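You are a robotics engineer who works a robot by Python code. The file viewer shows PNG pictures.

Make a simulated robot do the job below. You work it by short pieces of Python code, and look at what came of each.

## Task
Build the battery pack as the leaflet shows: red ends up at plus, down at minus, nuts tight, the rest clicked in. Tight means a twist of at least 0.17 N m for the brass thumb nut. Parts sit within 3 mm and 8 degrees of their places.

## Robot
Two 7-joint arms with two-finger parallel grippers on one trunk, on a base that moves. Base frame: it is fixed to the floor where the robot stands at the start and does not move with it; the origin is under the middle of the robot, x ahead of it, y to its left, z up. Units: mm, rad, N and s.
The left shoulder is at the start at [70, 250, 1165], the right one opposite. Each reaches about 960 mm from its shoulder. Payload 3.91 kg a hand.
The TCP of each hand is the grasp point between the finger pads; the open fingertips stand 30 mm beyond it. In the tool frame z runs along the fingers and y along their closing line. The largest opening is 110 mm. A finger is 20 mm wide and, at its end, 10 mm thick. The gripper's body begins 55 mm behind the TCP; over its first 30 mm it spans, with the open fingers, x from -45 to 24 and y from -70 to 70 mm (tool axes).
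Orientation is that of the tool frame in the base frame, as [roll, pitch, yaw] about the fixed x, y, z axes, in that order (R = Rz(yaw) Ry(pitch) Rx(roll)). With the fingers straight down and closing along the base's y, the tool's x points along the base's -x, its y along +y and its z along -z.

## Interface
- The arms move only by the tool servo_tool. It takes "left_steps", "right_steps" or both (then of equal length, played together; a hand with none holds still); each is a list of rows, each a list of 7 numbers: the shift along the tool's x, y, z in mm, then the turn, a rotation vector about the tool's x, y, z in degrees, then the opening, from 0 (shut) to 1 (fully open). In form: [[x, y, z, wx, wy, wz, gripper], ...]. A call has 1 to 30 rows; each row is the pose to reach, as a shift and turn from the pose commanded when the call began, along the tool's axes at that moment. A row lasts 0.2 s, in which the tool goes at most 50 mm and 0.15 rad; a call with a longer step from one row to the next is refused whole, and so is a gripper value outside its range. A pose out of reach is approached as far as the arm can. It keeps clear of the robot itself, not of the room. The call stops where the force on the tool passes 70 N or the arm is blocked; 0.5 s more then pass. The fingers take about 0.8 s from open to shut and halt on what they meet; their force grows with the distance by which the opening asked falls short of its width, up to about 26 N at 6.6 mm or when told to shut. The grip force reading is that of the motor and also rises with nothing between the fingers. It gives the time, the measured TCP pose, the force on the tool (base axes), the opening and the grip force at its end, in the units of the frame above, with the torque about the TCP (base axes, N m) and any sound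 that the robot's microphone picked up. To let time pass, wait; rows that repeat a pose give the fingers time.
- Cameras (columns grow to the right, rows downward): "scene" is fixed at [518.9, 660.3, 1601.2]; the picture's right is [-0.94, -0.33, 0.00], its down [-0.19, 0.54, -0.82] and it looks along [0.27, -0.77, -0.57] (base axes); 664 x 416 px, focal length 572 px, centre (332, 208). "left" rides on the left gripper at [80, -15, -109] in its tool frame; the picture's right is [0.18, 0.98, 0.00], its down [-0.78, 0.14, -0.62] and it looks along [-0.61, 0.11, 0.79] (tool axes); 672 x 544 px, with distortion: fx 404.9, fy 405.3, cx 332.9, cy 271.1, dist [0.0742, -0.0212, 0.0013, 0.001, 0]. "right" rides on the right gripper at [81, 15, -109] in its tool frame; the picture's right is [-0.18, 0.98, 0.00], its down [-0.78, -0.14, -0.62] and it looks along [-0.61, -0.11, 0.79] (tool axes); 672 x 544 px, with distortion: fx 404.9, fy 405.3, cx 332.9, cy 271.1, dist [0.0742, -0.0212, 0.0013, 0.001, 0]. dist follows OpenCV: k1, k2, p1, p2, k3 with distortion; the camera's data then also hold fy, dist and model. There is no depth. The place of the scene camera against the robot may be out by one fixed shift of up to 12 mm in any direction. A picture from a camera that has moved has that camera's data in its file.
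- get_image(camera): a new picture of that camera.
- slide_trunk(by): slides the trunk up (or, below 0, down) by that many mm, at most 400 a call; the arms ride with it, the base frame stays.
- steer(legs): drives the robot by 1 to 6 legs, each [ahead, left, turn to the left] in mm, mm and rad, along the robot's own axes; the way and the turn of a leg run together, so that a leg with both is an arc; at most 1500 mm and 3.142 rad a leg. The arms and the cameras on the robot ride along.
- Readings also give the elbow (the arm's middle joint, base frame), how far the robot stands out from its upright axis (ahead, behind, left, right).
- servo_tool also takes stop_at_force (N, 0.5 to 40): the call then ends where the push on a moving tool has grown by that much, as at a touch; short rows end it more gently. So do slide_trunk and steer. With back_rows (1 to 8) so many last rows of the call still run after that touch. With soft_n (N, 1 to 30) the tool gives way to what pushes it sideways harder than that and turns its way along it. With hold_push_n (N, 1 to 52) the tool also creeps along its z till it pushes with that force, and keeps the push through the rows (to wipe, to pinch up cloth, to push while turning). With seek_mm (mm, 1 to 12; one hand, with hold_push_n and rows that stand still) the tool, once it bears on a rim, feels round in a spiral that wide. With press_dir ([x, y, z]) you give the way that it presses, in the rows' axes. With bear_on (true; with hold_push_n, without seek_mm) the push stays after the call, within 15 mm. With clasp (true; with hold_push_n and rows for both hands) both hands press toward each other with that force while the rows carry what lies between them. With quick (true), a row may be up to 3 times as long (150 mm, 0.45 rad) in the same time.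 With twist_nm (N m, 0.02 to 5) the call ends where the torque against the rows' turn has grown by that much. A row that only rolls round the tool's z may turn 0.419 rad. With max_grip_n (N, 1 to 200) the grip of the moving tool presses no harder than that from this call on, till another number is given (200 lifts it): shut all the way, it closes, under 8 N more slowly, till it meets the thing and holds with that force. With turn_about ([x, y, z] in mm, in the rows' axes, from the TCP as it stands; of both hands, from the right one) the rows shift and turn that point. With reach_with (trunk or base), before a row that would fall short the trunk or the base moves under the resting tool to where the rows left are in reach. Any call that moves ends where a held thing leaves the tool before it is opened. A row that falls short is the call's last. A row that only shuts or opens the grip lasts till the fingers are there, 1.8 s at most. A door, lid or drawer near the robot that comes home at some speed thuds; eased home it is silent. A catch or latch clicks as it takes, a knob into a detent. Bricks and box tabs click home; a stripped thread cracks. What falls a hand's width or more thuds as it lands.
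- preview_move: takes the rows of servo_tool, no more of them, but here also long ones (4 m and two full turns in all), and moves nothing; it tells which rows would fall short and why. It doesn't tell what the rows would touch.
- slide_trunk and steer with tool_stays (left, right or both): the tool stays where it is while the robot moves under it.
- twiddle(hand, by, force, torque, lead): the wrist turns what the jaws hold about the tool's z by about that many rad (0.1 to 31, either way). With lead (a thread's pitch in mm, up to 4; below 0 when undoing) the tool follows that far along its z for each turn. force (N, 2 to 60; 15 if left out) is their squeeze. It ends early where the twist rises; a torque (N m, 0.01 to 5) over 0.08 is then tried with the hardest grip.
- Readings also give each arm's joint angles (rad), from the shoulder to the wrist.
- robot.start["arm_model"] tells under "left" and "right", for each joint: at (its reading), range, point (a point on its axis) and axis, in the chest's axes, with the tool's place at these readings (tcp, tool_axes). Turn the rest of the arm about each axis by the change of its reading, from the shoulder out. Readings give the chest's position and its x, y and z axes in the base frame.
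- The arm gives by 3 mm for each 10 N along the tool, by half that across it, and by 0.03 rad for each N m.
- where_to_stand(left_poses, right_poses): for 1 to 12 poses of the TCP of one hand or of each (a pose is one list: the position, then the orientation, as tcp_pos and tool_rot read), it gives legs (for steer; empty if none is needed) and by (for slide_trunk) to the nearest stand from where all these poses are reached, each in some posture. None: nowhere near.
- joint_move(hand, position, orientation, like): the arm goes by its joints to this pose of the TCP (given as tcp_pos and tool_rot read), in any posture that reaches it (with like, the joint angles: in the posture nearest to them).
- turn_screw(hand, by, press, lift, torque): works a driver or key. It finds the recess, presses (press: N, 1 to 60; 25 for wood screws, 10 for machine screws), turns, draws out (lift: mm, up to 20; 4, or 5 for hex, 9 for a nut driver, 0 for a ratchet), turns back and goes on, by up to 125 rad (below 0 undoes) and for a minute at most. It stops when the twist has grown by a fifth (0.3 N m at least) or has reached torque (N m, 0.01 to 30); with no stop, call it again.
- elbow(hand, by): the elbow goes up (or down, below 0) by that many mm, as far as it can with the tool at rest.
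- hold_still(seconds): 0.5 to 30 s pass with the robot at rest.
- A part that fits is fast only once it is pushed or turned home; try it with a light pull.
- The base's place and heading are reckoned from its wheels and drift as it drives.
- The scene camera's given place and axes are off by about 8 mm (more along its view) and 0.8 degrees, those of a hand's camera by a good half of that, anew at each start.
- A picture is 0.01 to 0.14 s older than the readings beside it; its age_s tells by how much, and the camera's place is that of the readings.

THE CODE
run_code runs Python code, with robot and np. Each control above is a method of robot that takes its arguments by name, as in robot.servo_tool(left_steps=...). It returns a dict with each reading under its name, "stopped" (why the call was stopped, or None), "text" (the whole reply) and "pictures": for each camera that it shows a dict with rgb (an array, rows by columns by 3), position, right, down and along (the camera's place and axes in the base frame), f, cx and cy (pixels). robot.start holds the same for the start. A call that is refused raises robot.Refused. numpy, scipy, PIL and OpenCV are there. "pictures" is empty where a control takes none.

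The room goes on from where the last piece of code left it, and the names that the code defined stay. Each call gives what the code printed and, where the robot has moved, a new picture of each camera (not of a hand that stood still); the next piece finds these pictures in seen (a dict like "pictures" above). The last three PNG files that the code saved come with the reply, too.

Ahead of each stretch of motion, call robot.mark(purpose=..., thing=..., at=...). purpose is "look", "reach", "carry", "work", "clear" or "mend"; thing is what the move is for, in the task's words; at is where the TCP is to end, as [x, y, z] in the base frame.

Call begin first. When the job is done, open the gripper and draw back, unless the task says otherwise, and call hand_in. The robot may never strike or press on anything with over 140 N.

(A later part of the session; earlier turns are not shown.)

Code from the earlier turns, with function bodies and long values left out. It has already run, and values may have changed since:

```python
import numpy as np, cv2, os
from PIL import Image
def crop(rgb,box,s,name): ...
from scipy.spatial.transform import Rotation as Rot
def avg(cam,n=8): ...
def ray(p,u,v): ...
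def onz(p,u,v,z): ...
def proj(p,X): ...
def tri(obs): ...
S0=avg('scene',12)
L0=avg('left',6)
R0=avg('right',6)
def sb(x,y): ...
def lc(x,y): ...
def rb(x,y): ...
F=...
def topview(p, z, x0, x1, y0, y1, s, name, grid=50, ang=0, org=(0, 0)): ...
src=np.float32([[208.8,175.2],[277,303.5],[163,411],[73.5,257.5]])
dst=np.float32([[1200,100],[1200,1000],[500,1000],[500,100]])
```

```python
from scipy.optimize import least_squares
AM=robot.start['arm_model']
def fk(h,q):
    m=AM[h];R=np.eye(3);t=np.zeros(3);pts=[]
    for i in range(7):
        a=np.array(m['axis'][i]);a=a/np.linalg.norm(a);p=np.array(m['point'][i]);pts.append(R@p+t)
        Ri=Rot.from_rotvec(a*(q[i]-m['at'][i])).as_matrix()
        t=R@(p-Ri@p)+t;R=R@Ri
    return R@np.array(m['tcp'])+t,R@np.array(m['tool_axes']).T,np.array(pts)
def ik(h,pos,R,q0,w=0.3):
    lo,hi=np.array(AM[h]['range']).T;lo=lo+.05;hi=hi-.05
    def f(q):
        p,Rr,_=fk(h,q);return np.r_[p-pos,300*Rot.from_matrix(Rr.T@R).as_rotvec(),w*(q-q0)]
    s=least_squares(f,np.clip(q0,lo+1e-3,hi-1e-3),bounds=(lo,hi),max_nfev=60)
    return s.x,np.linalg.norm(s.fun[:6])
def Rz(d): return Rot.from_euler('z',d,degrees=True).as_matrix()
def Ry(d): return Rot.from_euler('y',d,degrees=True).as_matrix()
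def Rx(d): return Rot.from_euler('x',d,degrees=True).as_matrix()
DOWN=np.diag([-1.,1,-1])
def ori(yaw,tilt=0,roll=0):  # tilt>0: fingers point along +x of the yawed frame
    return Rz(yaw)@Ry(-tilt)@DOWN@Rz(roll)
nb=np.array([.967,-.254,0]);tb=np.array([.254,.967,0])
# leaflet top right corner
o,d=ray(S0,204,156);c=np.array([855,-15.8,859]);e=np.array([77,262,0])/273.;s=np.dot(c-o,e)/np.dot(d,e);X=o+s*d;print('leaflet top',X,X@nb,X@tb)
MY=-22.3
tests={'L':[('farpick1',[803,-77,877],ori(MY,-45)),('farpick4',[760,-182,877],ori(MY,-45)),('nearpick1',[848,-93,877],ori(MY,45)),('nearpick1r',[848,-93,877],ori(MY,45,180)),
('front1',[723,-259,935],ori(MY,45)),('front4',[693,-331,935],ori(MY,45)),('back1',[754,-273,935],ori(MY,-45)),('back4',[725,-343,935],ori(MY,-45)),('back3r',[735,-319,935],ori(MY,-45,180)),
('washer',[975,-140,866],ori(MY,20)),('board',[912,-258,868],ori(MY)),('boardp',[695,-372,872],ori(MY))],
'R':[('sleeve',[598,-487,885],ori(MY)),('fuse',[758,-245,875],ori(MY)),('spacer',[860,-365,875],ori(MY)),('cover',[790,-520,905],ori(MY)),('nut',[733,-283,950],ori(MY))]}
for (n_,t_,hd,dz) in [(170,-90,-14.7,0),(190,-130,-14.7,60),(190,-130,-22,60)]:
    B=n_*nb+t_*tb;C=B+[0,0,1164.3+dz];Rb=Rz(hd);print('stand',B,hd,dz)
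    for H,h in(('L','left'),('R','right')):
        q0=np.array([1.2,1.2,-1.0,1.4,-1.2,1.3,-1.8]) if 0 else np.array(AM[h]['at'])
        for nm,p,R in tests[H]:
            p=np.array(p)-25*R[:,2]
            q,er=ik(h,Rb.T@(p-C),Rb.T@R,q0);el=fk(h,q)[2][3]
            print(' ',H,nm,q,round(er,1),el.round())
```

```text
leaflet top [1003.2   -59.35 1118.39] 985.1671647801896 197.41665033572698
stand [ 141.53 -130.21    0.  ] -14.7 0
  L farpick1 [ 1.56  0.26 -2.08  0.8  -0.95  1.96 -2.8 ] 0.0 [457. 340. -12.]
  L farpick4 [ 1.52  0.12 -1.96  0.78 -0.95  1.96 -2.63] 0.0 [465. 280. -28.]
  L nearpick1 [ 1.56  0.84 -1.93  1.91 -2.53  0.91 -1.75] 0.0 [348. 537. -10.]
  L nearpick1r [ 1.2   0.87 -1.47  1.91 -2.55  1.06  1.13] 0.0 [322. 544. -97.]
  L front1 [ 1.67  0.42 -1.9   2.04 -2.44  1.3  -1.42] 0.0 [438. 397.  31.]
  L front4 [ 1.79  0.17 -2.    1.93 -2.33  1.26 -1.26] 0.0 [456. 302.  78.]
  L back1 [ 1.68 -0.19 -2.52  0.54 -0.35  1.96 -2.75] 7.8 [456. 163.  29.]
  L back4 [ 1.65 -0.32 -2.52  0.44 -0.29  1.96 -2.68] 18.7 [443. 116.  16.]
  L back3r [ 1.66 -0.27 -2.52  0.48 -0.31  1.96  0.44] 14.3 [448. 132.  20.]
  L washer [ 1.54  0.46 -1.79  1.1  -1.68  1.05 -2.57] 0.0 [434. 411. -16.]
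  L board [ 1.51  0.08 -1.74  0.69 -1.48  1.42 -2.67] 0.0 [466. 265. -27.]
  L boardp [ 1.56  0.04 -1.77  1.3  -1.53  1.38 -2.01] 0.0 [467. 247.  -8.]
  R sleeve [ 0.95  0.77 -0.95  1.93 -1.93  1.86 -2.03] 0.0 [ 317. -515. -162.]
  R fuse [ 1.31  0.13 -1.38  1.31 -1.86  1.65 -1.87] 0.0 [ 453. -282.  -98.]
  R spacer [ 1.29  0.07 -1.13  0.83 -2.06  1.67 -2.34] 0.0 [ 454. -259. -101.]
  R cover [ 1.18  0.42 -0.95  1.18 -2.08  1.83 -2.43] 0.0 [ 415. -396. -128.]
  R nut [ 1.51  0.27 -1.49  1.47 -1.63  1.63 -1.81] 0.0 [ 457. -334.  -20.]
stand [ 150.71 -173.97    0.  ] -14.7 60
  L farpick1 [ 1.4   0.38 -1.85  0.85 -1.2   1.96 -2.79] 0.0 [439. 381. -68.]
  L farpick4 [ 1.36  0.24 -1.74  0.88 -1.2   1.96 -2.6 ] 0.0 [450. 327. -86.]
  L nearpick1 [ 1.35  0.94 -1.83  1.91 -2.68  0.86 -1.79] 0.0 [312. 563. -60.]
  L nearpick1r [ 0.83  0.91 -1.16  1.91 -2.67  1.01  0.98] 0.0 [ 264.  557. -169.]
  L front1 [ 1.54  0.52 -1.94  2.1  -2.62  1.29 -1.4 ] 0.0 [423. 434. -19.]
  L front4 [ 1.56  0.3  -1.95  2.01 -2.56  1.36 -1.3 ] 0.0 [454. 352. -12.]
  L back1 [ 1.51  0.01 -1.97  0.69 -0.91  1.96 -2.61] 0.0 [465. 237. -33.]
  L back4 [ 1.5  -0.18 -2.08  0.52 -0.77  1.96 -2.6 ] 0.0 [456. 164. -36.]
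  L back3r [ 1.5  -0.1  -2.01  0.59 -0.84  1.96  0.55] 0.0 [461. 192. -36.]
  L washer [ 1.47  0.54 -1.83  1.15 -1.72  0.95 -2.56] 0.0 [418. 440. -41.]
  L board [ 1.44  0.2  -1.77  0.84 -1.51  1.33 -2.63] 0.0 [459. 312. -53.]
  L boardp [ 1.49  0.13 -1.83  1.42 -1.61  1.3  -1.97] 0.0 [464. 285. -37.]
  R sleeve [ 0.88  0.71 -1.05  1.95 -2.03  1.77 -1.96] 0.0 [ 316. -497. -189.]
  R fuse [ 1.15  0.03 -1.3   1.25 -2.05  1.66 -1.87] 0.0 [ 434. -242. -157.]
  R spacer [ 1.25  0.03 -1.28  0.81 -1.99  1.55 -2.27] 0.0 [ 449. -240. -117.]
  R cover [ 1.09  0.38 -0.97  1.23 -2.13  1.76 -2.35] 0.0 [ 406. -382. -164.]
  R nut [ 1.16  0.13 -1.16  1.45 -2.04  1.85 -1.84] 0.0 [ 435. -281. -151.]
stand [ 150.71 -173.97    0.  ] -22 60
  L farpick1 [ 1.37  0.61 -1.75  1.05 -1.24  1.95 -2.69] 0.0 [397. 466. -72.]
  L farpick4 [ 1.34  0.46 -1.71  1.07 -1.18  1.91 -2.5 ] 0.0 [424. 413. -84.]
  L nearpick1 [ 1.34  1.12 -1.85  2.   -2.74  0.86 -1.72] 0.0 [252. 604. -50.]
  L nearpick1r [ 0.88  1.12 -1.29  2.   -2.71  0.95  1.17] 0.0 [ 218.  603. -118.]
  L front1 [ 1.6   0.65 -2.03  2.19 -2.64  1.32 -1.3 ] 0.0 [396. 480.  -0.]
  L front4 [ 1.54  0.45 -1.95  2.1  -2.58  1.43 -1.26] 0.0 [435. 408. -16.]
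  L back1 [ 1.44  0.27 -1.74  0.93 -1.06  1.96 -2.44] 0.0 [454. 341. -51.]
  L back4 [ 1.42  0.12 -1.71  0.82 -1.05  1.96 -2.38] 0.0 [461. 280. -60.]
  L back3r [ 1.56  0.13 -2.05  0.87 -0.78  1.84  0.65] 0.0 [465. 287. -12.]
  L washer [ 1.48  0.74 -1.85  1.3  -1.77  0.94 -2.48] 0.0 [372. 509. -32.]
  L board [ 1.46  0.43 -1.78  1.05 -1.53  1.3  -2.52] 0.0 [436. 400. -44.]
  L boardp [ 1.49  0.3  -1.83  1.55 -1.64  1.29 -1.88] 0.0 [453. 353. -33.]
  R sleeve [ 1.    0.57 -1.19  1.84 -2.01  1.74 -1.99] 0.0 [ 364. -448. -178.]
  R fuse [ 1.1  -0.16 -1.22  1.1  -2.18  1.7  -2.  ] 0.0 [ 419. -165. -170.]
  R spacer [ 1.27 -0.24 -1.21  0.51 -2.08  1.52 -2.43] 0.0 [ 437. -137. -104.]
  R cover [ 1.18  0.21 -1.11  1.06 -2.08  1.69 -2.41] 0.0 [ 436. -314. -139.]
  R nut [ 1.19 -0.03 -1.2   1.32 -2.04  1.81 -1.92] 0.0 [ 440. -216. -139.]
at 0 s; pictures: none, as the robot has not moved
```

```python
LAST=[robot.start]
def show(r,h=None):
    LAST[0]=r
    print('t',r['time'],'stopped',r['stopped'])
    for hh in ([h] if h else ['left','right']):
        print(' ',hh,r[hh+'_tcp_pos'],r[hh+'_tool_rot'],'F',r[hh+'_wrist_force'],'T',r[hh+'_ft_torque'],'op',r[hh+'_opening'],'g',r[hh+'_grasp_force'],'q',r[hh+'_joint angles'])
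    for l in r['text'].split('\n'):
        if not any(l.startswith(k) for k in('time','left_','right_','trunk travel','robot x','stands out','chest')): print('  >',l)
B=195*nb-115*tb;th=np.radians(-20)-0.006
d=Rz(-np.degrees(.006))@(B-[2.7,2.6,0])
V=np.array([[np.sin(th)/th,-(1-np.cos(th))/th],[(1-np.cos(th))/th,np.sin(th)/th]])
al=np.linalg.solve(V,d[:2]);print(al,th)
robot.mark(purpose='reach',thing='battery pack parts',at=[620,-357,1103])
r=robot.steer(legs=[[float(al[0]),float(al[1]),float(th)]]);print(r['text']);LAST[0]=r
```

```text
[ 183.2  -134.91] -0.3550658503988659
time: 2.1
left_tcp_pos: [617.5, -360.4, 1105.0]
left_tool_rot: [3.139, -0.002, 2.797]
left_wrist_force: [-0.2, 0.3, 0.3]
left_ft_torque: [0.01, -0.01, 0.02]
left_opening: 110.0
left_grasp_force: 0.0
left_joint angles: [1.855, 0.276, -1.553, 1.749, -1.286, 1.616, -1.66]
left_elbow: [687.0, 6.0, 1275.2]
right_tcp_pos: [343.4, -753.1, 1143.3]
right_tool_rot: [3.138, -0.003, 2.798]
right_wrist_force: [0.3, 0.1, 0.4]
right_ft_torque: [0.02, -0.01, 0.0]
right_opening: 110.0
right_grasp_force: 0.1
right_joint angles: [0.614, 1.707, -0.188, 2.094, -1.246, 1.88, -2.623]
right_elbow: [-7.3, -789.8, 1219.5]
trunk travel left (down, up): [-600.0, 340.0]
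robot x, y, heading: [153.1, -164.1, -0.341]
stands out: [546.0, 290.0, 395.0, 726.0]
chest position: [160.8, -165.8, 1164.7]
chest axes: [[0.9412, -0.3378, -0.0038], [0.3378, 0.9412, 0.0027], [0.0027, -0.0038, 1.0]]
at 2 s; pictures: scene, right, left
```

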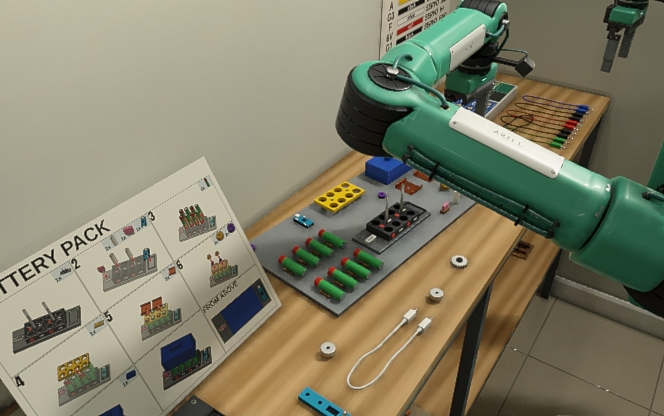

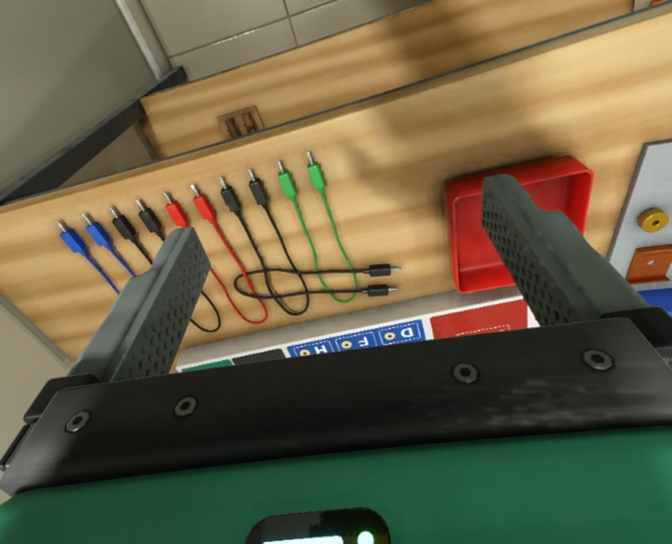

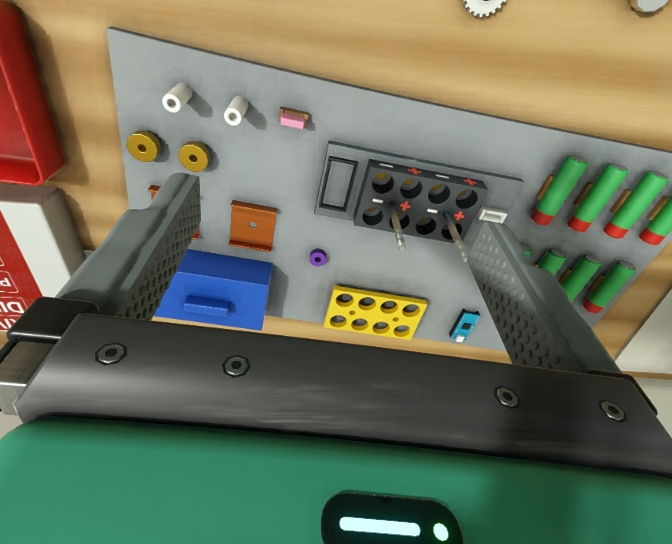

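```python
import pickle
VIEWS={}
def pose(r,h): return np.array(r[h+'_tcp_pos'],float),Rot.from_euler('xyz',r[h+'_tool_rot']).as_matrix()
def snap(name,cam,n=4):
    rs=[robot.get_image(camera=cam) for i in range(n)]
    p=dict(rs[-1]['pictures'][cam]);p['rgb']=np.mean([r['pictures'][cam]['rgb'].astype(float) for r in rs],0).round().astype(np.uint8)
    p['cam']=cam;p['name']=name
    if cam!='scene':
        rr=rs[-1] if cam+'_tcp_pos' in rs[-1] else LAST[0]
        p['tp'],p['tR']=pose(rr,cam);p['op']=rr[cam+'_opening']
    VIEWS[name]=p;Image.fromarray(p['rgb']).save('/workdir/v_%s.jpg'%name,quality=97)
    return p
def zoom(p,box,s,name,step=10):
    x0,y0,x1,y1=box
    M=np.array([[s,0,-x0*s],[0,s,-y0*s]],float)
    im=cv2.warpAffine(p['rgb'] if isinstance(p,dict) else p,M,(int((x1-x0)*s),int((y1-y0)*s)),flags=cv2.INTER_CUBIC)
    if name: Image.fromarray(im).save(name)
    return im     # pixel (X,Y) here is (x0+X/s, y0+Y/s)
print(robot.get_image(camera='left').keys())
L1=snap('L1','left',6);R1=snap('R1','right',3)
print(L1['tp'],L1['tR'].T@(L1['position']-L1['tp']),L1['tR'].T@np.array([L1['right'],L1['down'],L1['along']]).T)
zoom(L1,(300,130,540,290),6,'a.png');zoom(L1,(100,60,340,290),5,'b.png');zoom(L1,(300,260,540,360),6,'c.png');
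```

```text
dict_keys(['stopped', 'text', 'taken', 'pictures'])
[ 617.5 -360.4 1105. ] [  78.15  -13.77 -109.08] [[ 0.18 -0.78 -0.61]
 [ 0.98  0.14  0.11]
 [-0.   -0.62  0.79]]
at 2 s; pictures: a.png, b.png, c.png
```

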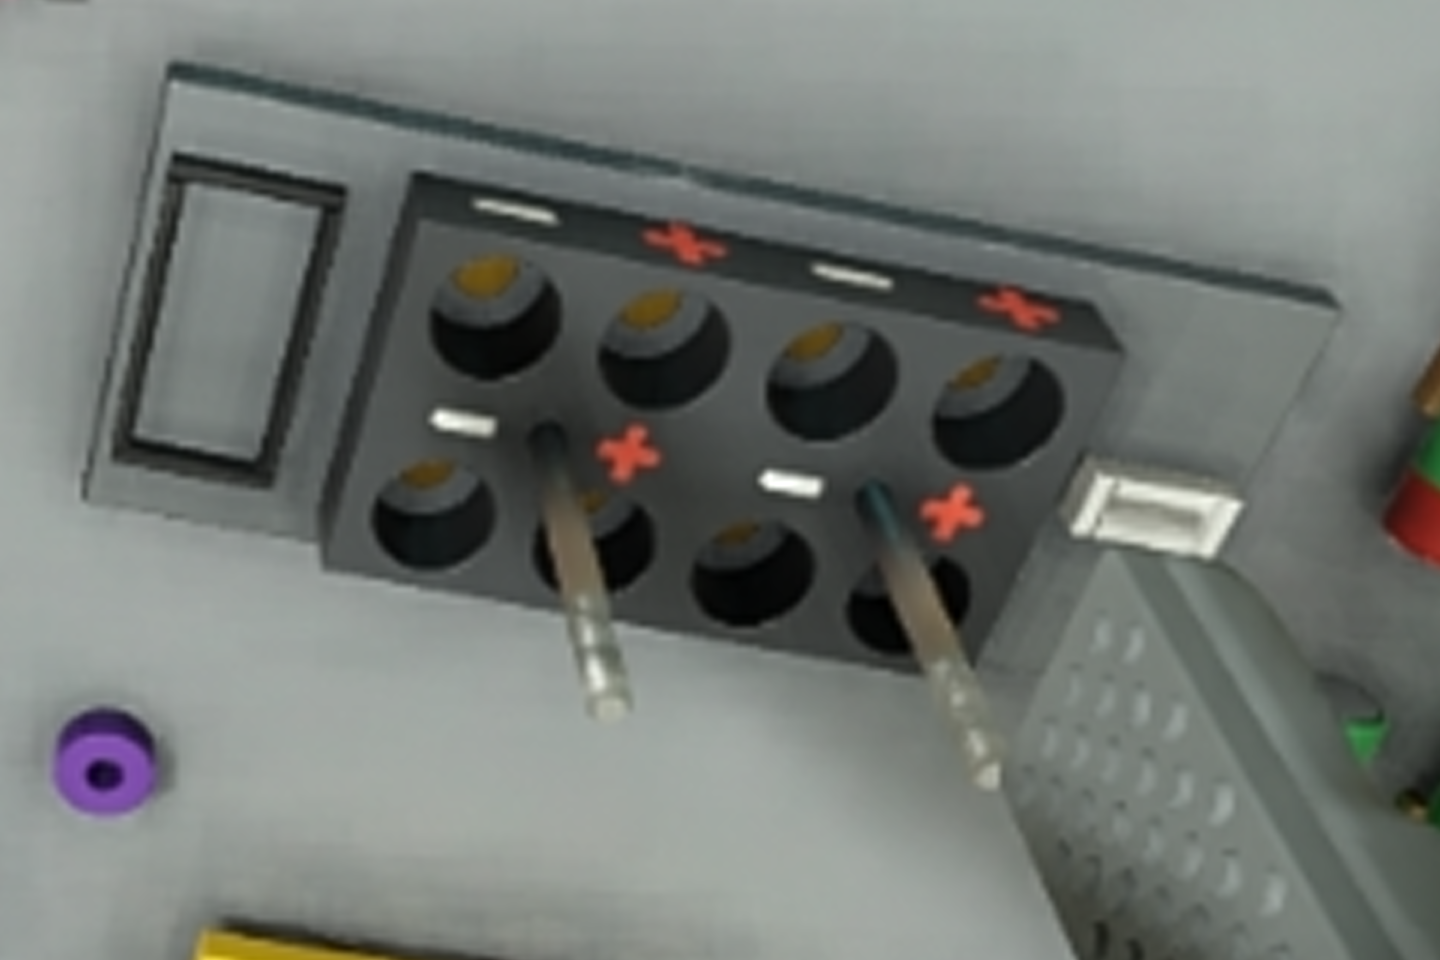

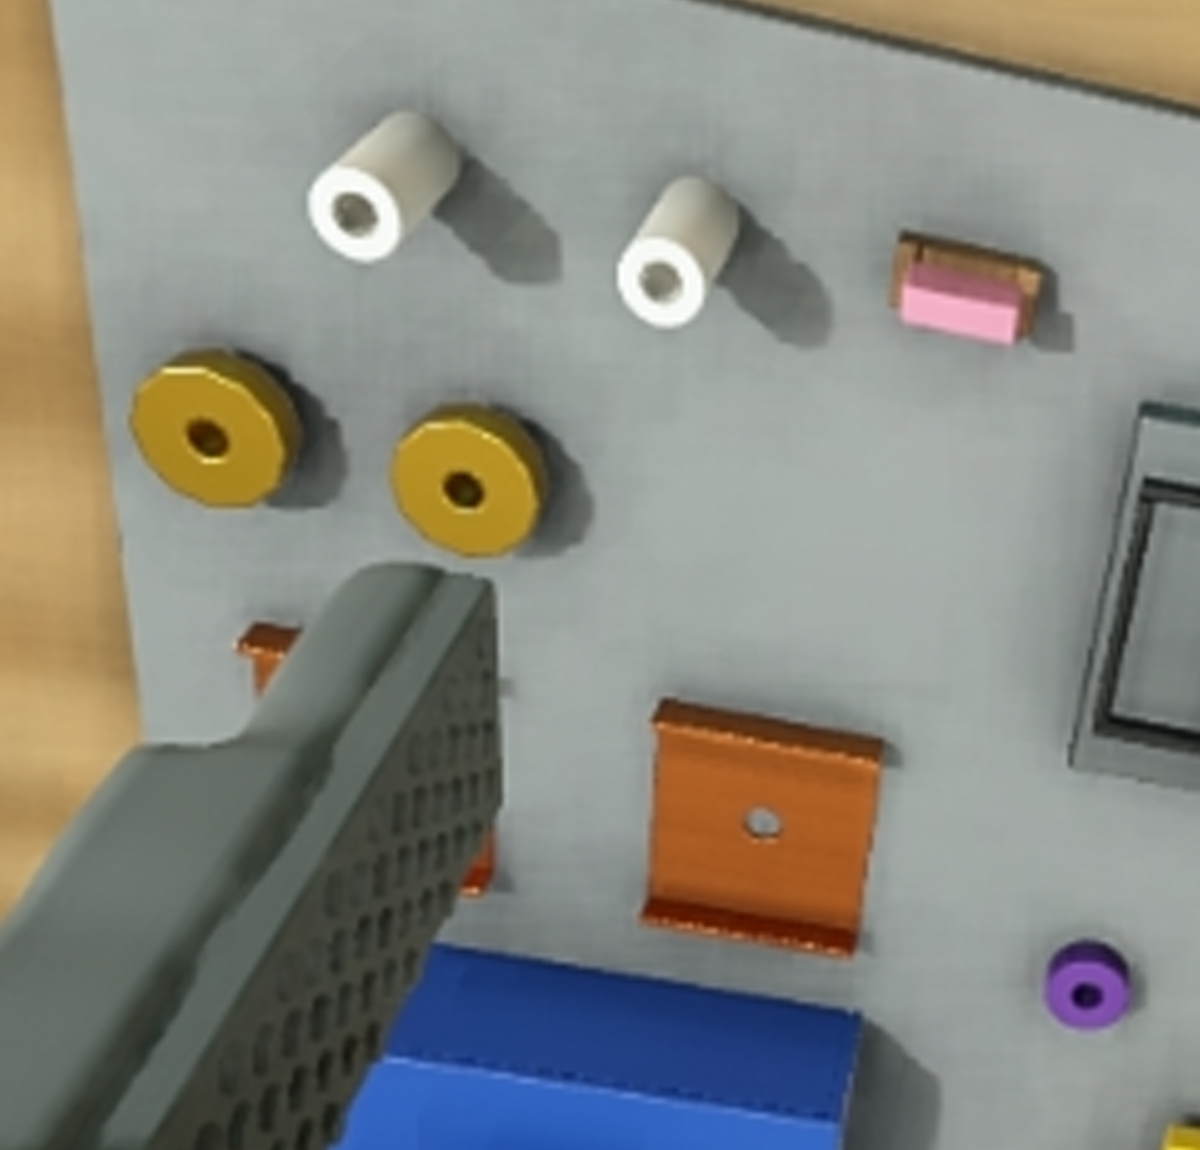

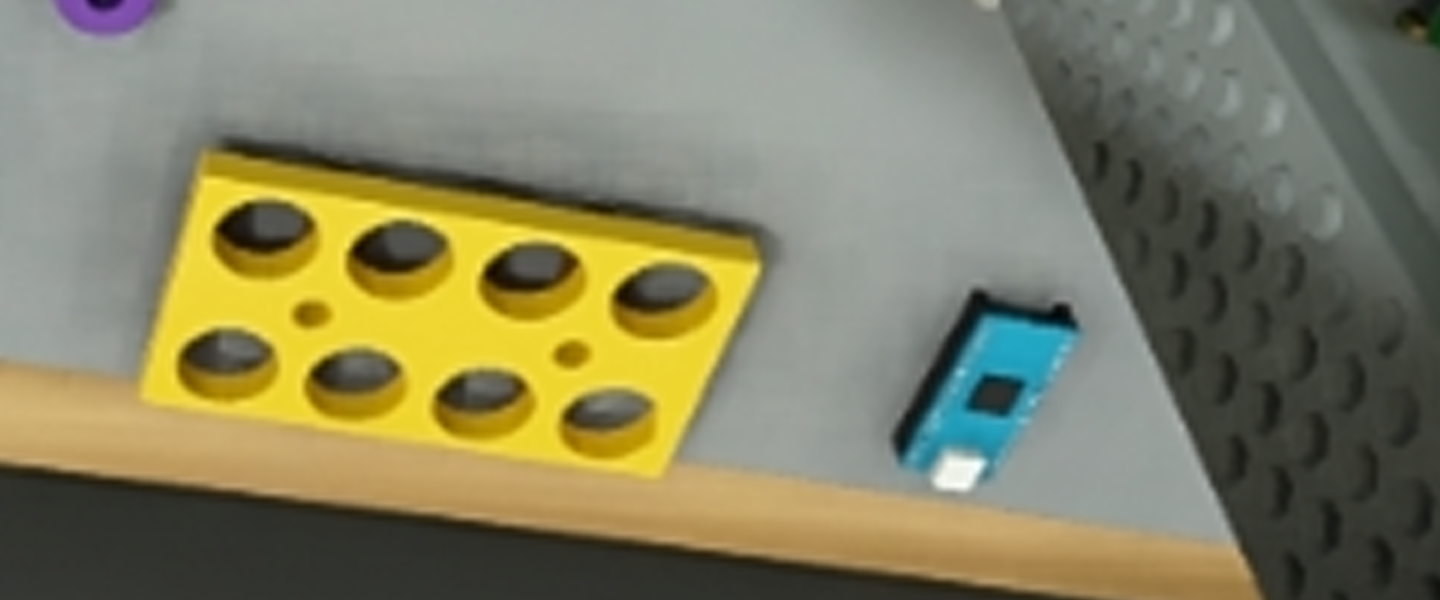

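```python
np.set_printoptions(precision=4)
for p in (L0,L1,R0,R1): print(p['position'],p['right'],p['down'],p['along'])
print(robot.start['text'][:1500])
print(robot.get_image(camera='left')['text'])
np.set_printoptions(precision=2)
def za(x,y): return (L1,300+x/6,130+y/6)
def zb(x,y): return (L1,100+x/5,60+y/5)
def zc(x,y): return (L1,300+x/6,260+y/6)
F={'sl1':[sb(1138,263),zb(355,213)],'sl2':[sb(1085,302),zb(661,281)],'n1':[sb(1073,233),zb(208,438)],'n2':[sb(1026,268),zb(463,489)],'fuse':[sb(1027,369),zb(958,314)],
'h1':[sb(743,495),za(997,410)],'h4':[sb(853,414),za(496,317)],'hb4':[sb(788,384),za(434,513)],'st1':[sb(739,328),za(987,774)],'st2':[sb(816,268),za(608,705)],'wash':[sb(710,320),za(104,773)],
'chip':[sb(323,447),zc(996,396)],'sp1':[sb(460,349),zc(572,353)],'sp2':[sb(536,301),zc(311,314)],'pl2':[sb(843,289),zb(762,823)]}
for k in F: print(k,*[np.round(a,1) for a in tri(F[k])])
```

```text
[ 422.   -43.1 1213.9] [-0.1796  0.9837  0.0011] [0.7757 0.141  0.6152] [ 0.605   0.1113 -0.7884]
[ 539.4 -347.3 1214.2] [0.1648 0.9864 0.0033] [ 0.7775 -0.1319  0.615 ] [ 0.607  -0.0989 -0.7886]
[ 293.4 -476.3 1254.2] [0.1774 0.9841 0.0012] [ 0.7769 -0.1407  0.6138] [ 0.6043 -0.1079 -0.7895]
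[ 271.3 -711.1 1253. ] [0.4991 0.8665 0.0034] [ 0.6837 -0.3963  0.6128] [ 0.5323 -0.3036 -0.7902]
time: 0.0
left_tcp_pos: [500.8, -27.1, 1103.3]
left_tool_rot: [-3.141, 0.0, 3.141]
left_wrist_force: [0.4, 0.7, 0.6]
left_ft_torque: [0.01, 0.0, -0.02]
left_opening: 110.0
left_grasp_force: 0.1
left_joint angles: [1.855, 0.279, -1.553, 1.751, -1.288, 1.614, -1.66]
left_elbow: [446.1, 341.0, 1273.9]
right_tcp_pos: [373.5, -491.1, 1144.4]
right_tool_rot: [3.141, -0.001, 3.139]
right_wrist_force: [-0.7, -0.4, -0.5]
right_ft_torque: [0.02, 0.0, -0.01]
right_opening: 110.0
right_grasp_force: 0.0
right_joint angles: [0.616, 1.709, -0.187, 2.096, -1.246, 1.88, -2.621]
right_elbow: [56.8, -645.2, 1218.4]
trunk travel left (down, up): [-600.0, 340.0]
robot x, y, heading: [2.7, 2.6, 0.006]
stands out: [545.0, 290.0, 397.0, 725.0]
chest position: [3.7, -2.1, 1164.3]
chest axes: [[1.0, 0.0, -0.003], [0.0, 1.0, 0.0018], [0.003, -0.0018, 1.0]]
taken
sl1 [ 600.8 -474.6  905.2] [5.3 5.3]
sl2 [ 617.3 -434.8  904.9] [4.5 4.5]
n1 [ 634.5 -519.   888.2] [4.3 4.3]
n2 [ 649.6 -482.6  887.2] [3.9 3.9]
fuse [ 633.8 -395.   890.5] [4. 4.]
h1 [ 724.1 -259.5  894. ] [1.6 1.6]
h4 [ 695.3 -329.5  895.2] [2.6 2.6]
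hb4 [ 726.1 -341.5  895.3] [1.8 1.8]
st1 [ 735.  -277.7  963.2] [2.3 2.3]
st2 [ 714.4 -324.6  967.2] [1.5 1.5]
wash [ 776.6 -401.8  879.5] [1.7 1.7]
chip [ 904.4 -250.1  878.7] [0.8 0.8]
sp1 [ 871.  -330.3  886.2] [0.1 0.1]
sp2 [ 851.1 -377.   887.6] [0.3 0.3]
pl2 [ 728.1 -456.7  874.2] [2.9 2.9]
at 2 s; pictures: none, as the robot has not moved
```

```python
def camT(ps):
    t=np.mean([p['tR'].T@(p['position']-p['tp']) for p in ps],0)
    R=Rot.from_matrix([p['tR'].T@np.array([p['right'],p['down'],p['along']]).T for p in ps]).mean().as_matrix()
    return t,R
L0['tp'],L0['tR']=pose(robot.start,'left');R0['tp'],R0['tR']=pose(robot.start,'right')
NOM={'left':(np.array([80.,-15,-109]),camT([L0,L1])[1]),'right':(np.array([81.,15,-109]),camT([R0,R1])[1])}
def mkcam(p,t,R):
    q=dict(p);q['position']=np.array(t,float);q['right'],q['down'],q['along']=R.T;return q
def drawl(im,p,box,s,pts,col=(255,0,0),closed=False):
    uv=(proj(p,pts)-box[:2])*s
    cv2.polylines(im,[np.round(uv*16).astype(np.int32)],closed,col,1,cv2.LINE_AA,4)
for h,p,nm in(('left',L1,'a.png'),('right',R1,'b.png')):
    c=mkcam(p,*NOM[h]);ims=[]
    for sg,box in((-1,(70,160,230,370)),(1,(450,160,610,370))):
        if h=='right' and sg==-1: box=(70,160,230,370)
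        im=zoom(p,box,4.5,None)
        drawl(im,c,box,4.5,[[10,55*sg,-30],[10,55*sg,30],[-10,55*sg,30],[-10,55*sg,-30]])
        drawl(im,c,box,4.5,[[10,65*sg,0],[10,65*sg,30],[10,55*sg,30]],(0,255,255))
        drawl(im,c,box,4.5,[[10,55*sg,0],[-10,55*sg,0]],(0,255,255))
        ims.append(im)
    Image.fromarray(np.hstack(ims)).save(nm)
zoom(seen['scene'],(420,0,664,130),5.5,'c.png');
```

```text
at 2 s; pictures: a.png, b.png, c.png
```

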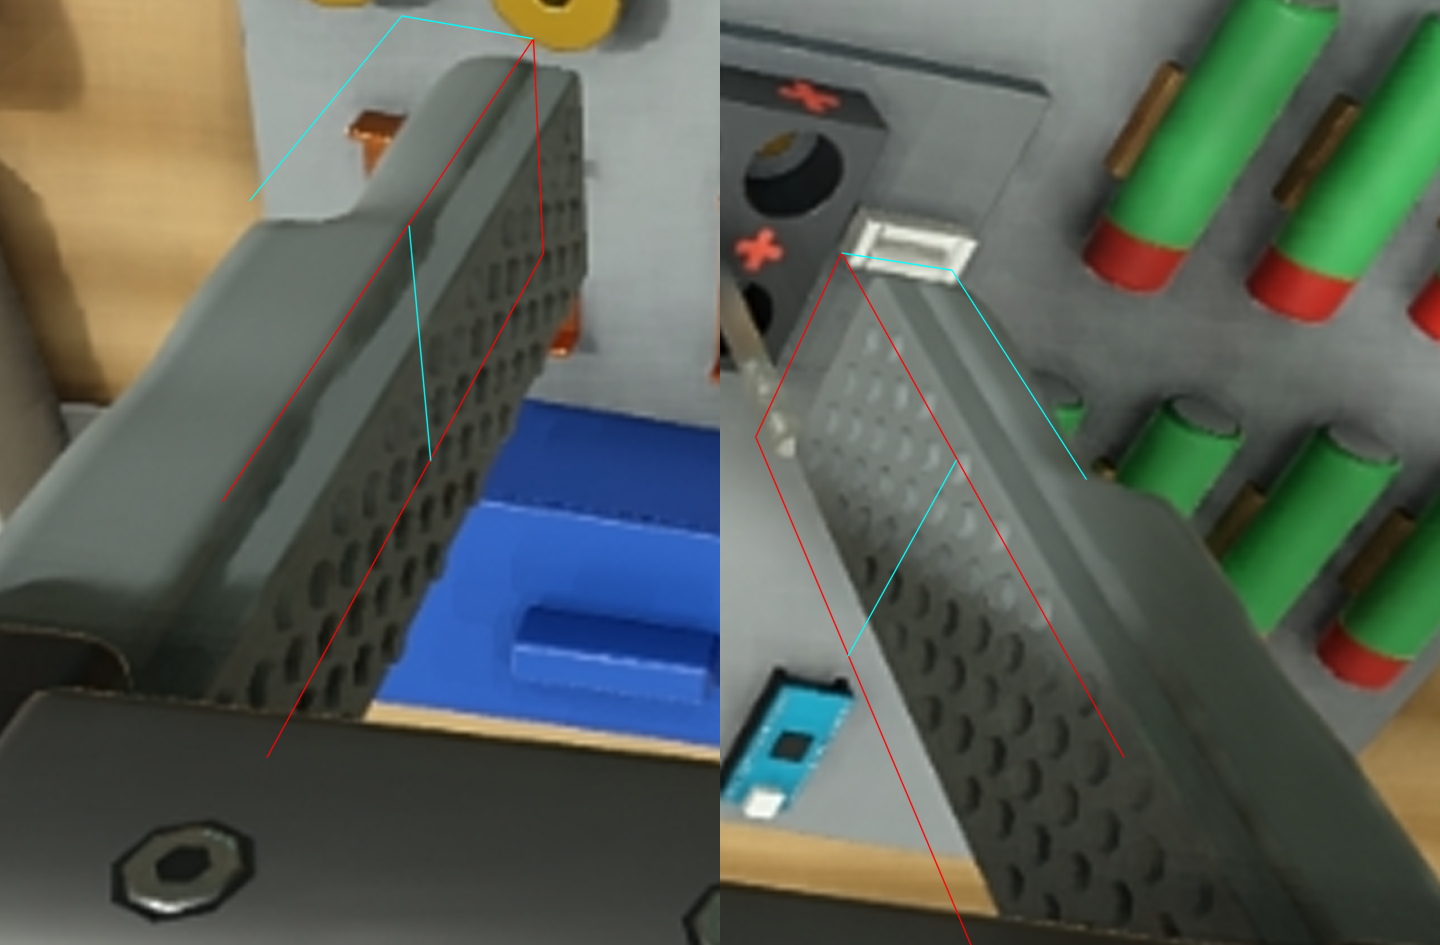

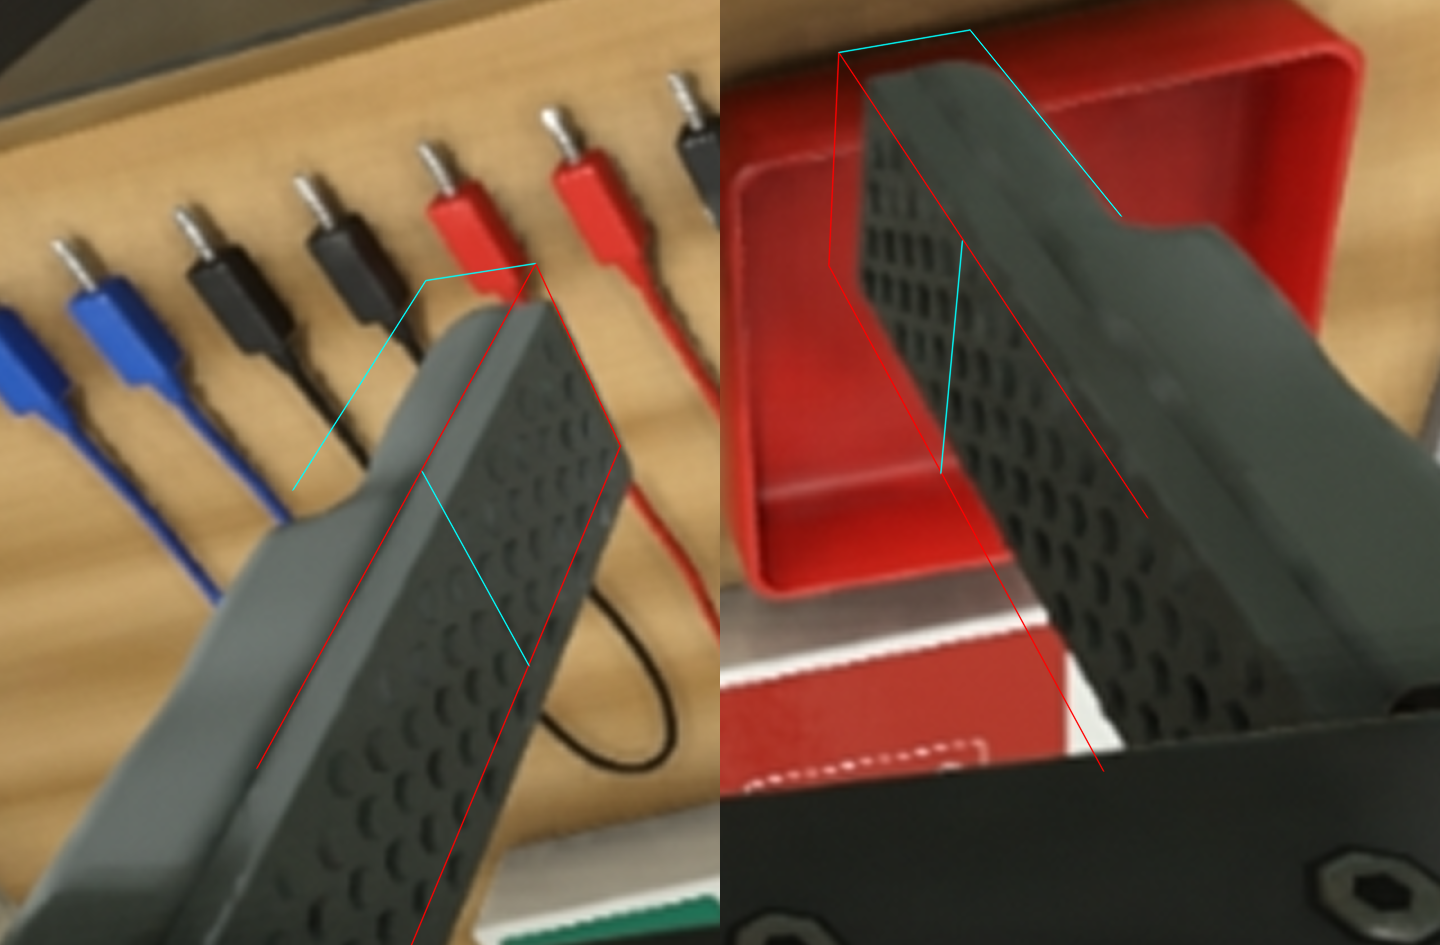

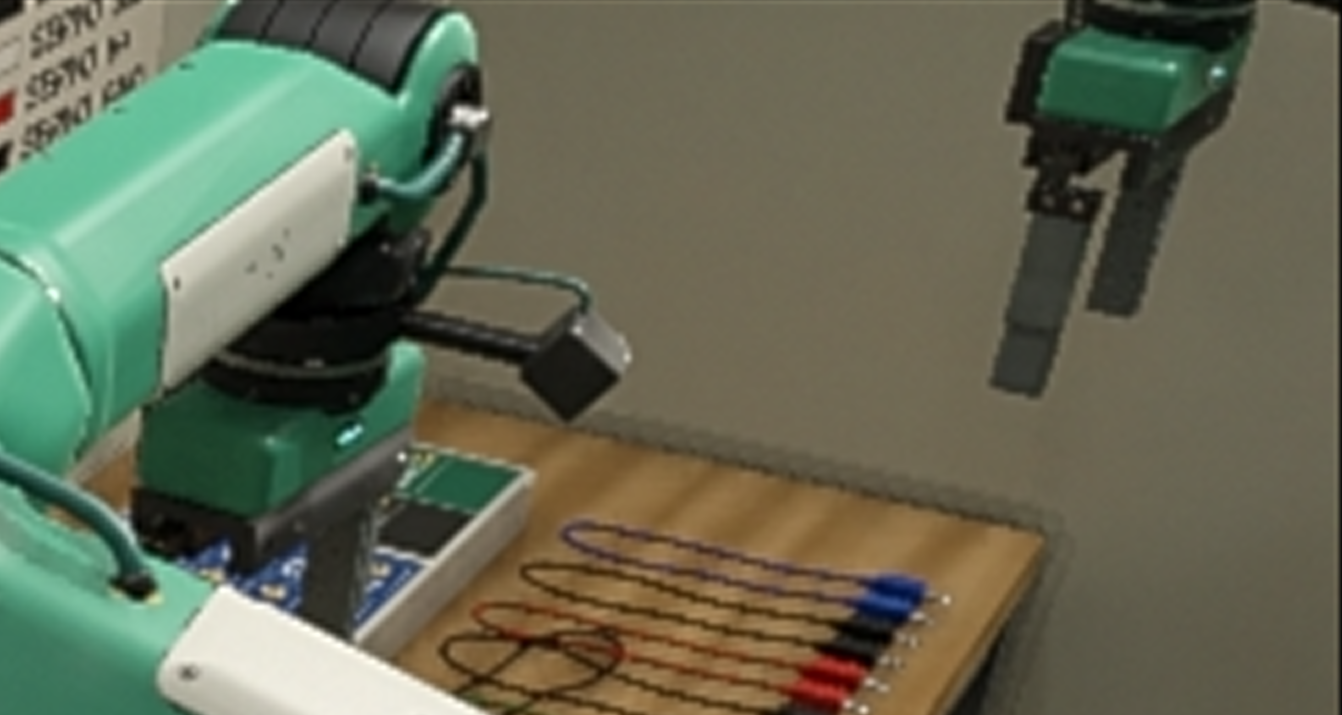

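```python
def tiles(items,half=14,s=10,name='a.png',cols=4,gain=1.):
    ts=[]
    for p,u,v in items:
        im=zoom(p,(u-half,v-half,u+half,v+half),s,None)
        im=np.clip(im.astype(float)*gain,0,255).astype(np.uint8)
        c=int(half*s)
        cv2.line(im,(c-8,c),(c+8,c),(255,0,255),1);cv2.line(im,(c,c-8),(c,c+8),(255,0,255),1)
        cv2.putText(im,'%.1f,%.1f'%(u,v),(3,14),0,.45,(0,255,255),1);im[-1]=255;im[:,-1]=255;ts.append(im)
    while len(ts)%cols: ts.append(np.zeros_like(ts[0]))
    Image.fromarray(np.vstack([np.hstack(ts[i:i+cols]) for i in range(0,len(ts),cols)])).save(name)
tiles([(L1,110.5,354),(L1,236,366),(L1,507,396.5),(L1,612.5,410),(R1,78,421),(R1,186,407),(R1,465.5,372),(R1,597,359),
(L0,199,176.5),(L0,200.5,223),(L0,484.7,222.7),(L0,465.5,264),(R0,191,227.8),(R0,210.7,265.3),(R0,483,177.8),(R0,481,224.4)],half=17,s=9,gain=1.4)
```

```text
at 2 s; pictures: a.png
```

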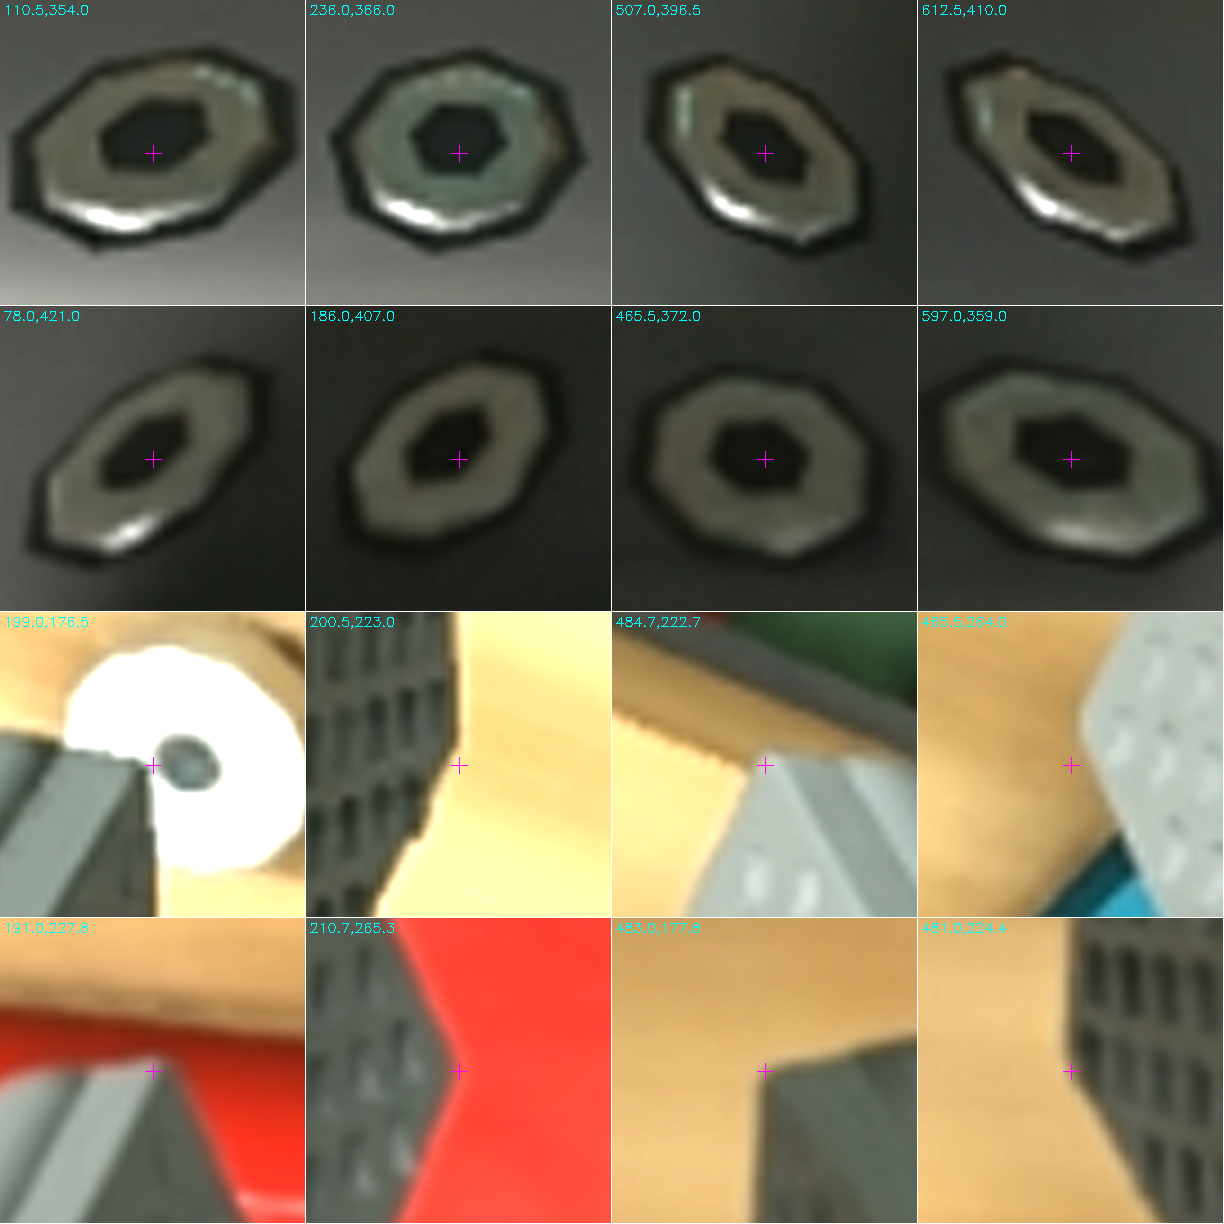

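```python
GF={'left':dict(b=[(110.6,352.0),(236.0,364.5),(507.0,395.7),(612.7,409.3)],t=[(198.6,176.2),(200.6,220.5),(484.2,221.3),(466.0,259.0)]),
'right':dict(b=[(77.0,420.0),(184.8,405.4),(464.9,371.6),(597.2,358.2)],t=[(192.5,226.2),(210.4,265.0),(482.5,177.8),(480.2,223.0)])}
def camx(h,x): return NOM[h][0]+x[:3],Rot.from_rotvec(np.radians(x[3:6])).as_matrix()@NOM[h][1]
def gres(xl,xr,g):
    xb,y1,y2,zb_,hw,zt=g;out=[]
    for h,x in(('left',xl),('right',xr)):
        c=mkcam(L1,*camx(h,x))
        out.append((proj(c,[[xb,-y2,zb_],[xb,-y1,zb_],[xb,y1,zb_],[xb,y2,zb_]])-GF[h]['b']).ravel()/0.3)
        out.append((proj(c,[[hw,-55,zt],[-hw,-55,zt],[hw,55,zt],[-hw,55,zt]])-GF[h]['t']).ravel()/0.6)
        out.append(x[:3]/3.);out.append(x[3:]/0.35)
    out.append([(xb-24)/3,(hw-9.7)/.5,(zt-29.8)/.3])
    return np.concatenate(out)
s=least_squares(lambda x:gres(x[:6],x[6:12],x[12:]),np.r_[np.zeros(12),24,25,50,-50,10,30])
print(s.x[:6],s.x[6:12],s.x[12:]);print(s.fun);print(np.sqrt(np.diag(np.linalg.inv(s.jac.T@s.jac))))
CX={'left':s.x[:6].copy(),'right':s.x[6:12].copy()};GP=s.x[12:].copy()
```

```text
[ 1.71 -3.18  0.36  0.   -0.15  0.32] [ 0.77 -2.23  2.   -0.38  0.23  0.19] [ 22.91  24.95  45.46 -62.7    9.48  29.78]
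[-0.09  0.18  0.15 -0.23  0.04  0.08 -0.15 -0.13  0.09 -0.23 -0.62  0.01  0.5  -0.16  0.2   0.86  0.57 -1.06  0.12  0.   -0.43  0.92 -0.2   0.05
  0.04 -0.22  0.17  0.26 -0.1  -0.01  0.5   0.22  0.41 -0.44 -0.25  0.05 -0.27 -0.34  0.26 -0.74  0.67 -1.09  0.67  0.55 -0.36 -0.44 -0.08]
[0.58 0.32 0.49 0.07 0.24 0.09 0.57 0.24 0.49 0.06 0.24 0.08 0.66 0.24 0.43 0.56 0.09 0.3 ]
at 2 s; pictures: none, as the robot has not moved
```

```python
from scipy.spatial.transform import Slerp
def rv(R): return Rot.from_matrix(R).as_rotvec()
def rm(v): return Rot.from_rotvec(v).as_matrix()
def toolpose(p):
    # mean of the TCP reading and the pose told by the picture
    t,R=NOM[p['cam']];Rc=np.array([p['right'],p['down'],p['along']]).T
    R2=Rot.from_matrix(Rc@R.T).as_matrix();Rm=Rot.from_matrix([R2,p['tR']]).mean().as_matrix()
    return (p['tp']+p['position']-Rm@t)/2,Rm
def cal(p,tp=None,tR=None):
    if tp is None: tp,tR=p['best'] if 'best' in p else toolpose(p)
    t,R=camx(p['cam'],CX[p['cam']]);return mkcam(p,tp+tR@t,tR@R)
def tcam(p): return mkcam(p,*camx(p['cam'],CX[p['cam']]))
CMD={'left':list(toolpose(L1))+[110.],'right':list(toolpose(R1))+[110.]}
def dense(h,wps,blend=25,start=None):
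    p0,R0_,g0=start or CMD[h];W=[(np.array(p0,float),R0_,g0)]
    for w in wps:
        w=list(w)+[None]*(3-len(w))
        W.append((W[-1][0] if w[0] is None else np.array(w[0],float),W[-1][1] if w[1] is None else w[1],W[-1][2] if w[2] is None else w[2]))
    def at(i,f):
        a,b=W[i],W[i+1];return a[0]+(b[0]-a[0])*f,a[1]@rm(rv(a[1].T@b[1])*f),a[2]+(b[2]-a[2])*f
    def mix(a,b,f): return a[0]+(b[0]-a[0])*f,a[1]@rm(rv(a[1].T@b[1])*f),a[2]+(b[2]-a[2])*f
    L=[max(np.linalg.norm(W[i+1][0]-W[i][0]),1e-6) for i in range(len(W)-1)]
    bl=[0]+(list(blend) if hasattr(blend,'__len__') else [blend]*(len(L)-1))+[0];D=[]
    for i in range(len(L)):
        f0=min(bl[i]/L[i],.5);f1=1-min(bl[i+1]/L[i],.5)
        for f in np.linspace(f0,f1,30): D.append(at(i,f))
        if i<len(L)-1:
            a,b,c=at(i,f1),W[i+1],at(i+1,min(bl[i+1]/L[i+1],.5))
            for f in np.linspace(0,1,20)[1:-1]: D.append(mix(mix(a,b,f),mix(b,c,f),f))
    return D
def sample(D,v=42,w=.135,n=None,ramp=2.):
    e=np.r_[0,np.cumsum([max(np.linalg.norm(b[0]-a[0])/v,np.linalg.norm(rv(a[1].T@b[1]))/w,abs(b[2]-a[2])/60,1e-9) for a,b in zip(D,D[1:])])]
    T=e[-1]
    if n is None: n=max(int(np.ceil(T+ramp)) if T>ramp else int(np.ceil(2*np.sqrt(T*ramp))),1)
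    k=np.arange(n)+.5;sp=np.minimum(1,np.minimum(k,n-k)/max(ramp,1e-3));s=np.cumsum(sp)/sp.sum()*T
    out=[]
    for x in s:
        i=min(max(np.searchsorted(e,x)-1,0),len(D)-2);f=min((x-e[i])/(e[i+1]-e[i]),1);a,b=D[i],D[i+1]
        out.append((a[0]+(b[0]-a[0])*f,a[1]@rm(rv(a[1].T@b[1])*f),a[2]+(b[2]-a[2])*f))
    return out
def torows(h,P):
    p0,R0_,_=CMD[h]
    return [[float(x) for x in np.r_[R0_.T@(p-p0),np.degrees(rv(R0_.T@R)),np.clip(g/110,0,1)]] for p,R,g in P]
def plan(left=None,right=None,v=42,w=.135,blend=25,ramp=2.):
    D={h:dense(h,x,blend) for h,x in(('left',left),('right',right)) if x is not None}
    n=max(len(sample(d,v,w,None,ramp)) for d in D.values())
    return {h:sample(d,v,w,n,ramp) for h,d in D.items()}
def play(P,quiet=False,**kw):
    n=len(next(iter(P.values())));nc=int(np.ceil(n/30));m=int(np.ceil(n/nc))
    for i in range(0,n,m):
        r=robot.servo_tool(**{h+'_steps':torows(h,P[h][i:i+m]) for h in P},**kw)
        for h in P:
            e=P[h][i:i+m][-1];tp,tR=pose(r,h)
            CMD[h]=[e[0].copy(),e[1].copy(),e[2]]
            if not quiet: print(h,'read-cmd',tp-e[0],np.degrees(rv(tR@e[1].T)))
        LAST[0]=r
        if not quiet or r['stopped']: show(r,list(P)[0] if len(P)==1 else None)
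        if r['stopped']:
            for h in P: CMD[h][:2]=pose(r,h)
            break
    return r
def go(left=None,right=None,v=42,w=.135,blend=25,ramp=2.,**kw): return play(plan(left,right,v,w,blend,ramp),**kw)
def prev(P):
    n=len(next(iter(P.values())));idx=np.unique(np.linspace(0,n-1,min(n,30)).round().astype(int))
    print(robot.preview_move(**{h+'_steps':torows(h,[P[h][i] for i in idx]) for h in P})['text'])
def mark(purpose,thing,at): robot.mark(purpose=purpose,thing=thing,at=[float(round(a,1)) for a in at])
c1=cal(L1)
for k in F: print(k,*[np.round(a,1) for a in tri([F[k][0],(c1,)+F[k][1][1:]])])
H={'f1':za(997,410),'f2':za(832,380),'f3':za(664,349),'f4':za(496,317),'b2':za(753,571),'b4':za(434,513)}
for k in H: print(k,onz(c1,*H[k][1:],892))
print(CMD)
```

```text
sl1 [ 599.5 -479.4  901.7] [3.6 3.6]
sl2 [ 616.2 -439.1  901.5] [3. 3.]
n1 [ 633.6 -525.1  883.8] [2.7 2.7]
n2 [ 648.9 -488.1  883. ] [2.4 2.4]
fuse [ 632.9 -398.9  887.3] [2.6 2.6]
h1 [ 724.  -262.5  891.1] [0.8 0.8]
h4 [ 695.  -333.1  892. ] [1.5 1.5]
hb4 [ 726.1 -345.4  892. ] [0.9 0.9]
st1 [ 735.1 -280.8  960.6] [1.6 1.6]
st2 [ 714.4 -328.1  964.3] [0.6 0.6]
wash [ 777.2 -406.8  875.6] [0.9 0.9]
chip [ 905.8 -253.8  875.6] [0.9 0.9]
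sp1 [ 872.4 -334.7  882.8] [0.5 0.5]
sp2 [ 852.4 -381.9  883.9] [0.2 0.2]
pl2 [ 728.3 -462.4  869.8] [1.8 1.8]
f1 [ 724.4  -262.74  892.  ]
f2 [ 715.21 -286.26  892.  ]
f3 [ 705.94 -309.93  892.  ]
f4 [ 696.69 -333.3   892.  ]
b2 [ 745.88 -298.38  892.  ]
b4 [ 727.12 -345.52  892.  ]
{'left': [array([ 618.59, -360.18, 1105.05]), array([[-0.94,  0.34, -0.  ],
       [ 0.34,  0.94,  0.  ],
       [ 0.  ,  0.  , -1.  ]]), 110.0], 'right': [array([ 342.86, -752.61, 1143.51]), array([[-0.94,  0.34, -0.  ],
       [ 0.34,  0.94,  0.  ],
       [ 0.  ,  0.  , -1.  ]]), 110.0]}
at 2 s; pictures: none, as the robot has not moved
```

```python
MY=-21.5
Pp=plan(left=[([815,-135,1060],ori(MY),70)],right=[([616,-441,985],ori(MY),32)])
print(len(Pp['left']));prev(Pp)
mark('reach','sleeve',[616,-441,985])
r=play(Pp)
L2=snap('L2','left');R2=snap('R2','right')
for p in (L2,R2):
    tp,tR=toolpose(p);print(tp-CMD[p['cam']][0],np.degrees(rv(tR@CMD[p['cam']][1].T)))
```

```text
13
right hand would fall short: row 12, 13 (row 12: joint 1, 2 at its end (1 is at the shoulder); short by 12.0 mm and 0.0 rad; the last pose is in reach with the trunk moved by 150.0 mm; with reach_with the robot looks for a place from which the rows are in reach)
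left read-cmd [-4.7 -2.4  2.1] [ 0.35 -0.14 -0.08]
right read-cmd [-15.4 -13.2   7.8] [-0.12  0.11  0.04]
t 5.8 stopped None
  left [810.3, -137.4, 1062.1] [3.135, 0.0, 2.765] F [0.3, 0.6, -0.6] T [0.0, -0.01, 0.01] op 71.1 g 0.1 q [1.778, 0.792, -1.623, 1.696, -1.419, 1.649, -2.265]
  right [600.6, -454.2, 992.8] [-3.139, -0.001, 2.767] F [0.7, 0.4, 0.6] T [0.02, -0.02, 0.0] op 34.0 g 0.0 q [-1.148, 2.557, 1.119, 1.967, -1.318, 1.253, -1.848]
  > right hand out of reach, approached as far as the arm can: row 12 (row 12: joint 1, 2 at its end (1 is at the shoulder); short by 12.0 mm and 0.0 rad)
  > left joints allow a turn about the tool's z of: [0.698, -5.236]
  > right joints allow a turn about the tool's z of: [4.712, -1.047]
[-4.3  -2.62  1.93] [ 0.26 -0.09 -0.06]
[-15.33 -13.75   8.86] [-0.12  0.06 -0.02]
at 6 s; pictures: scene, right, left
```

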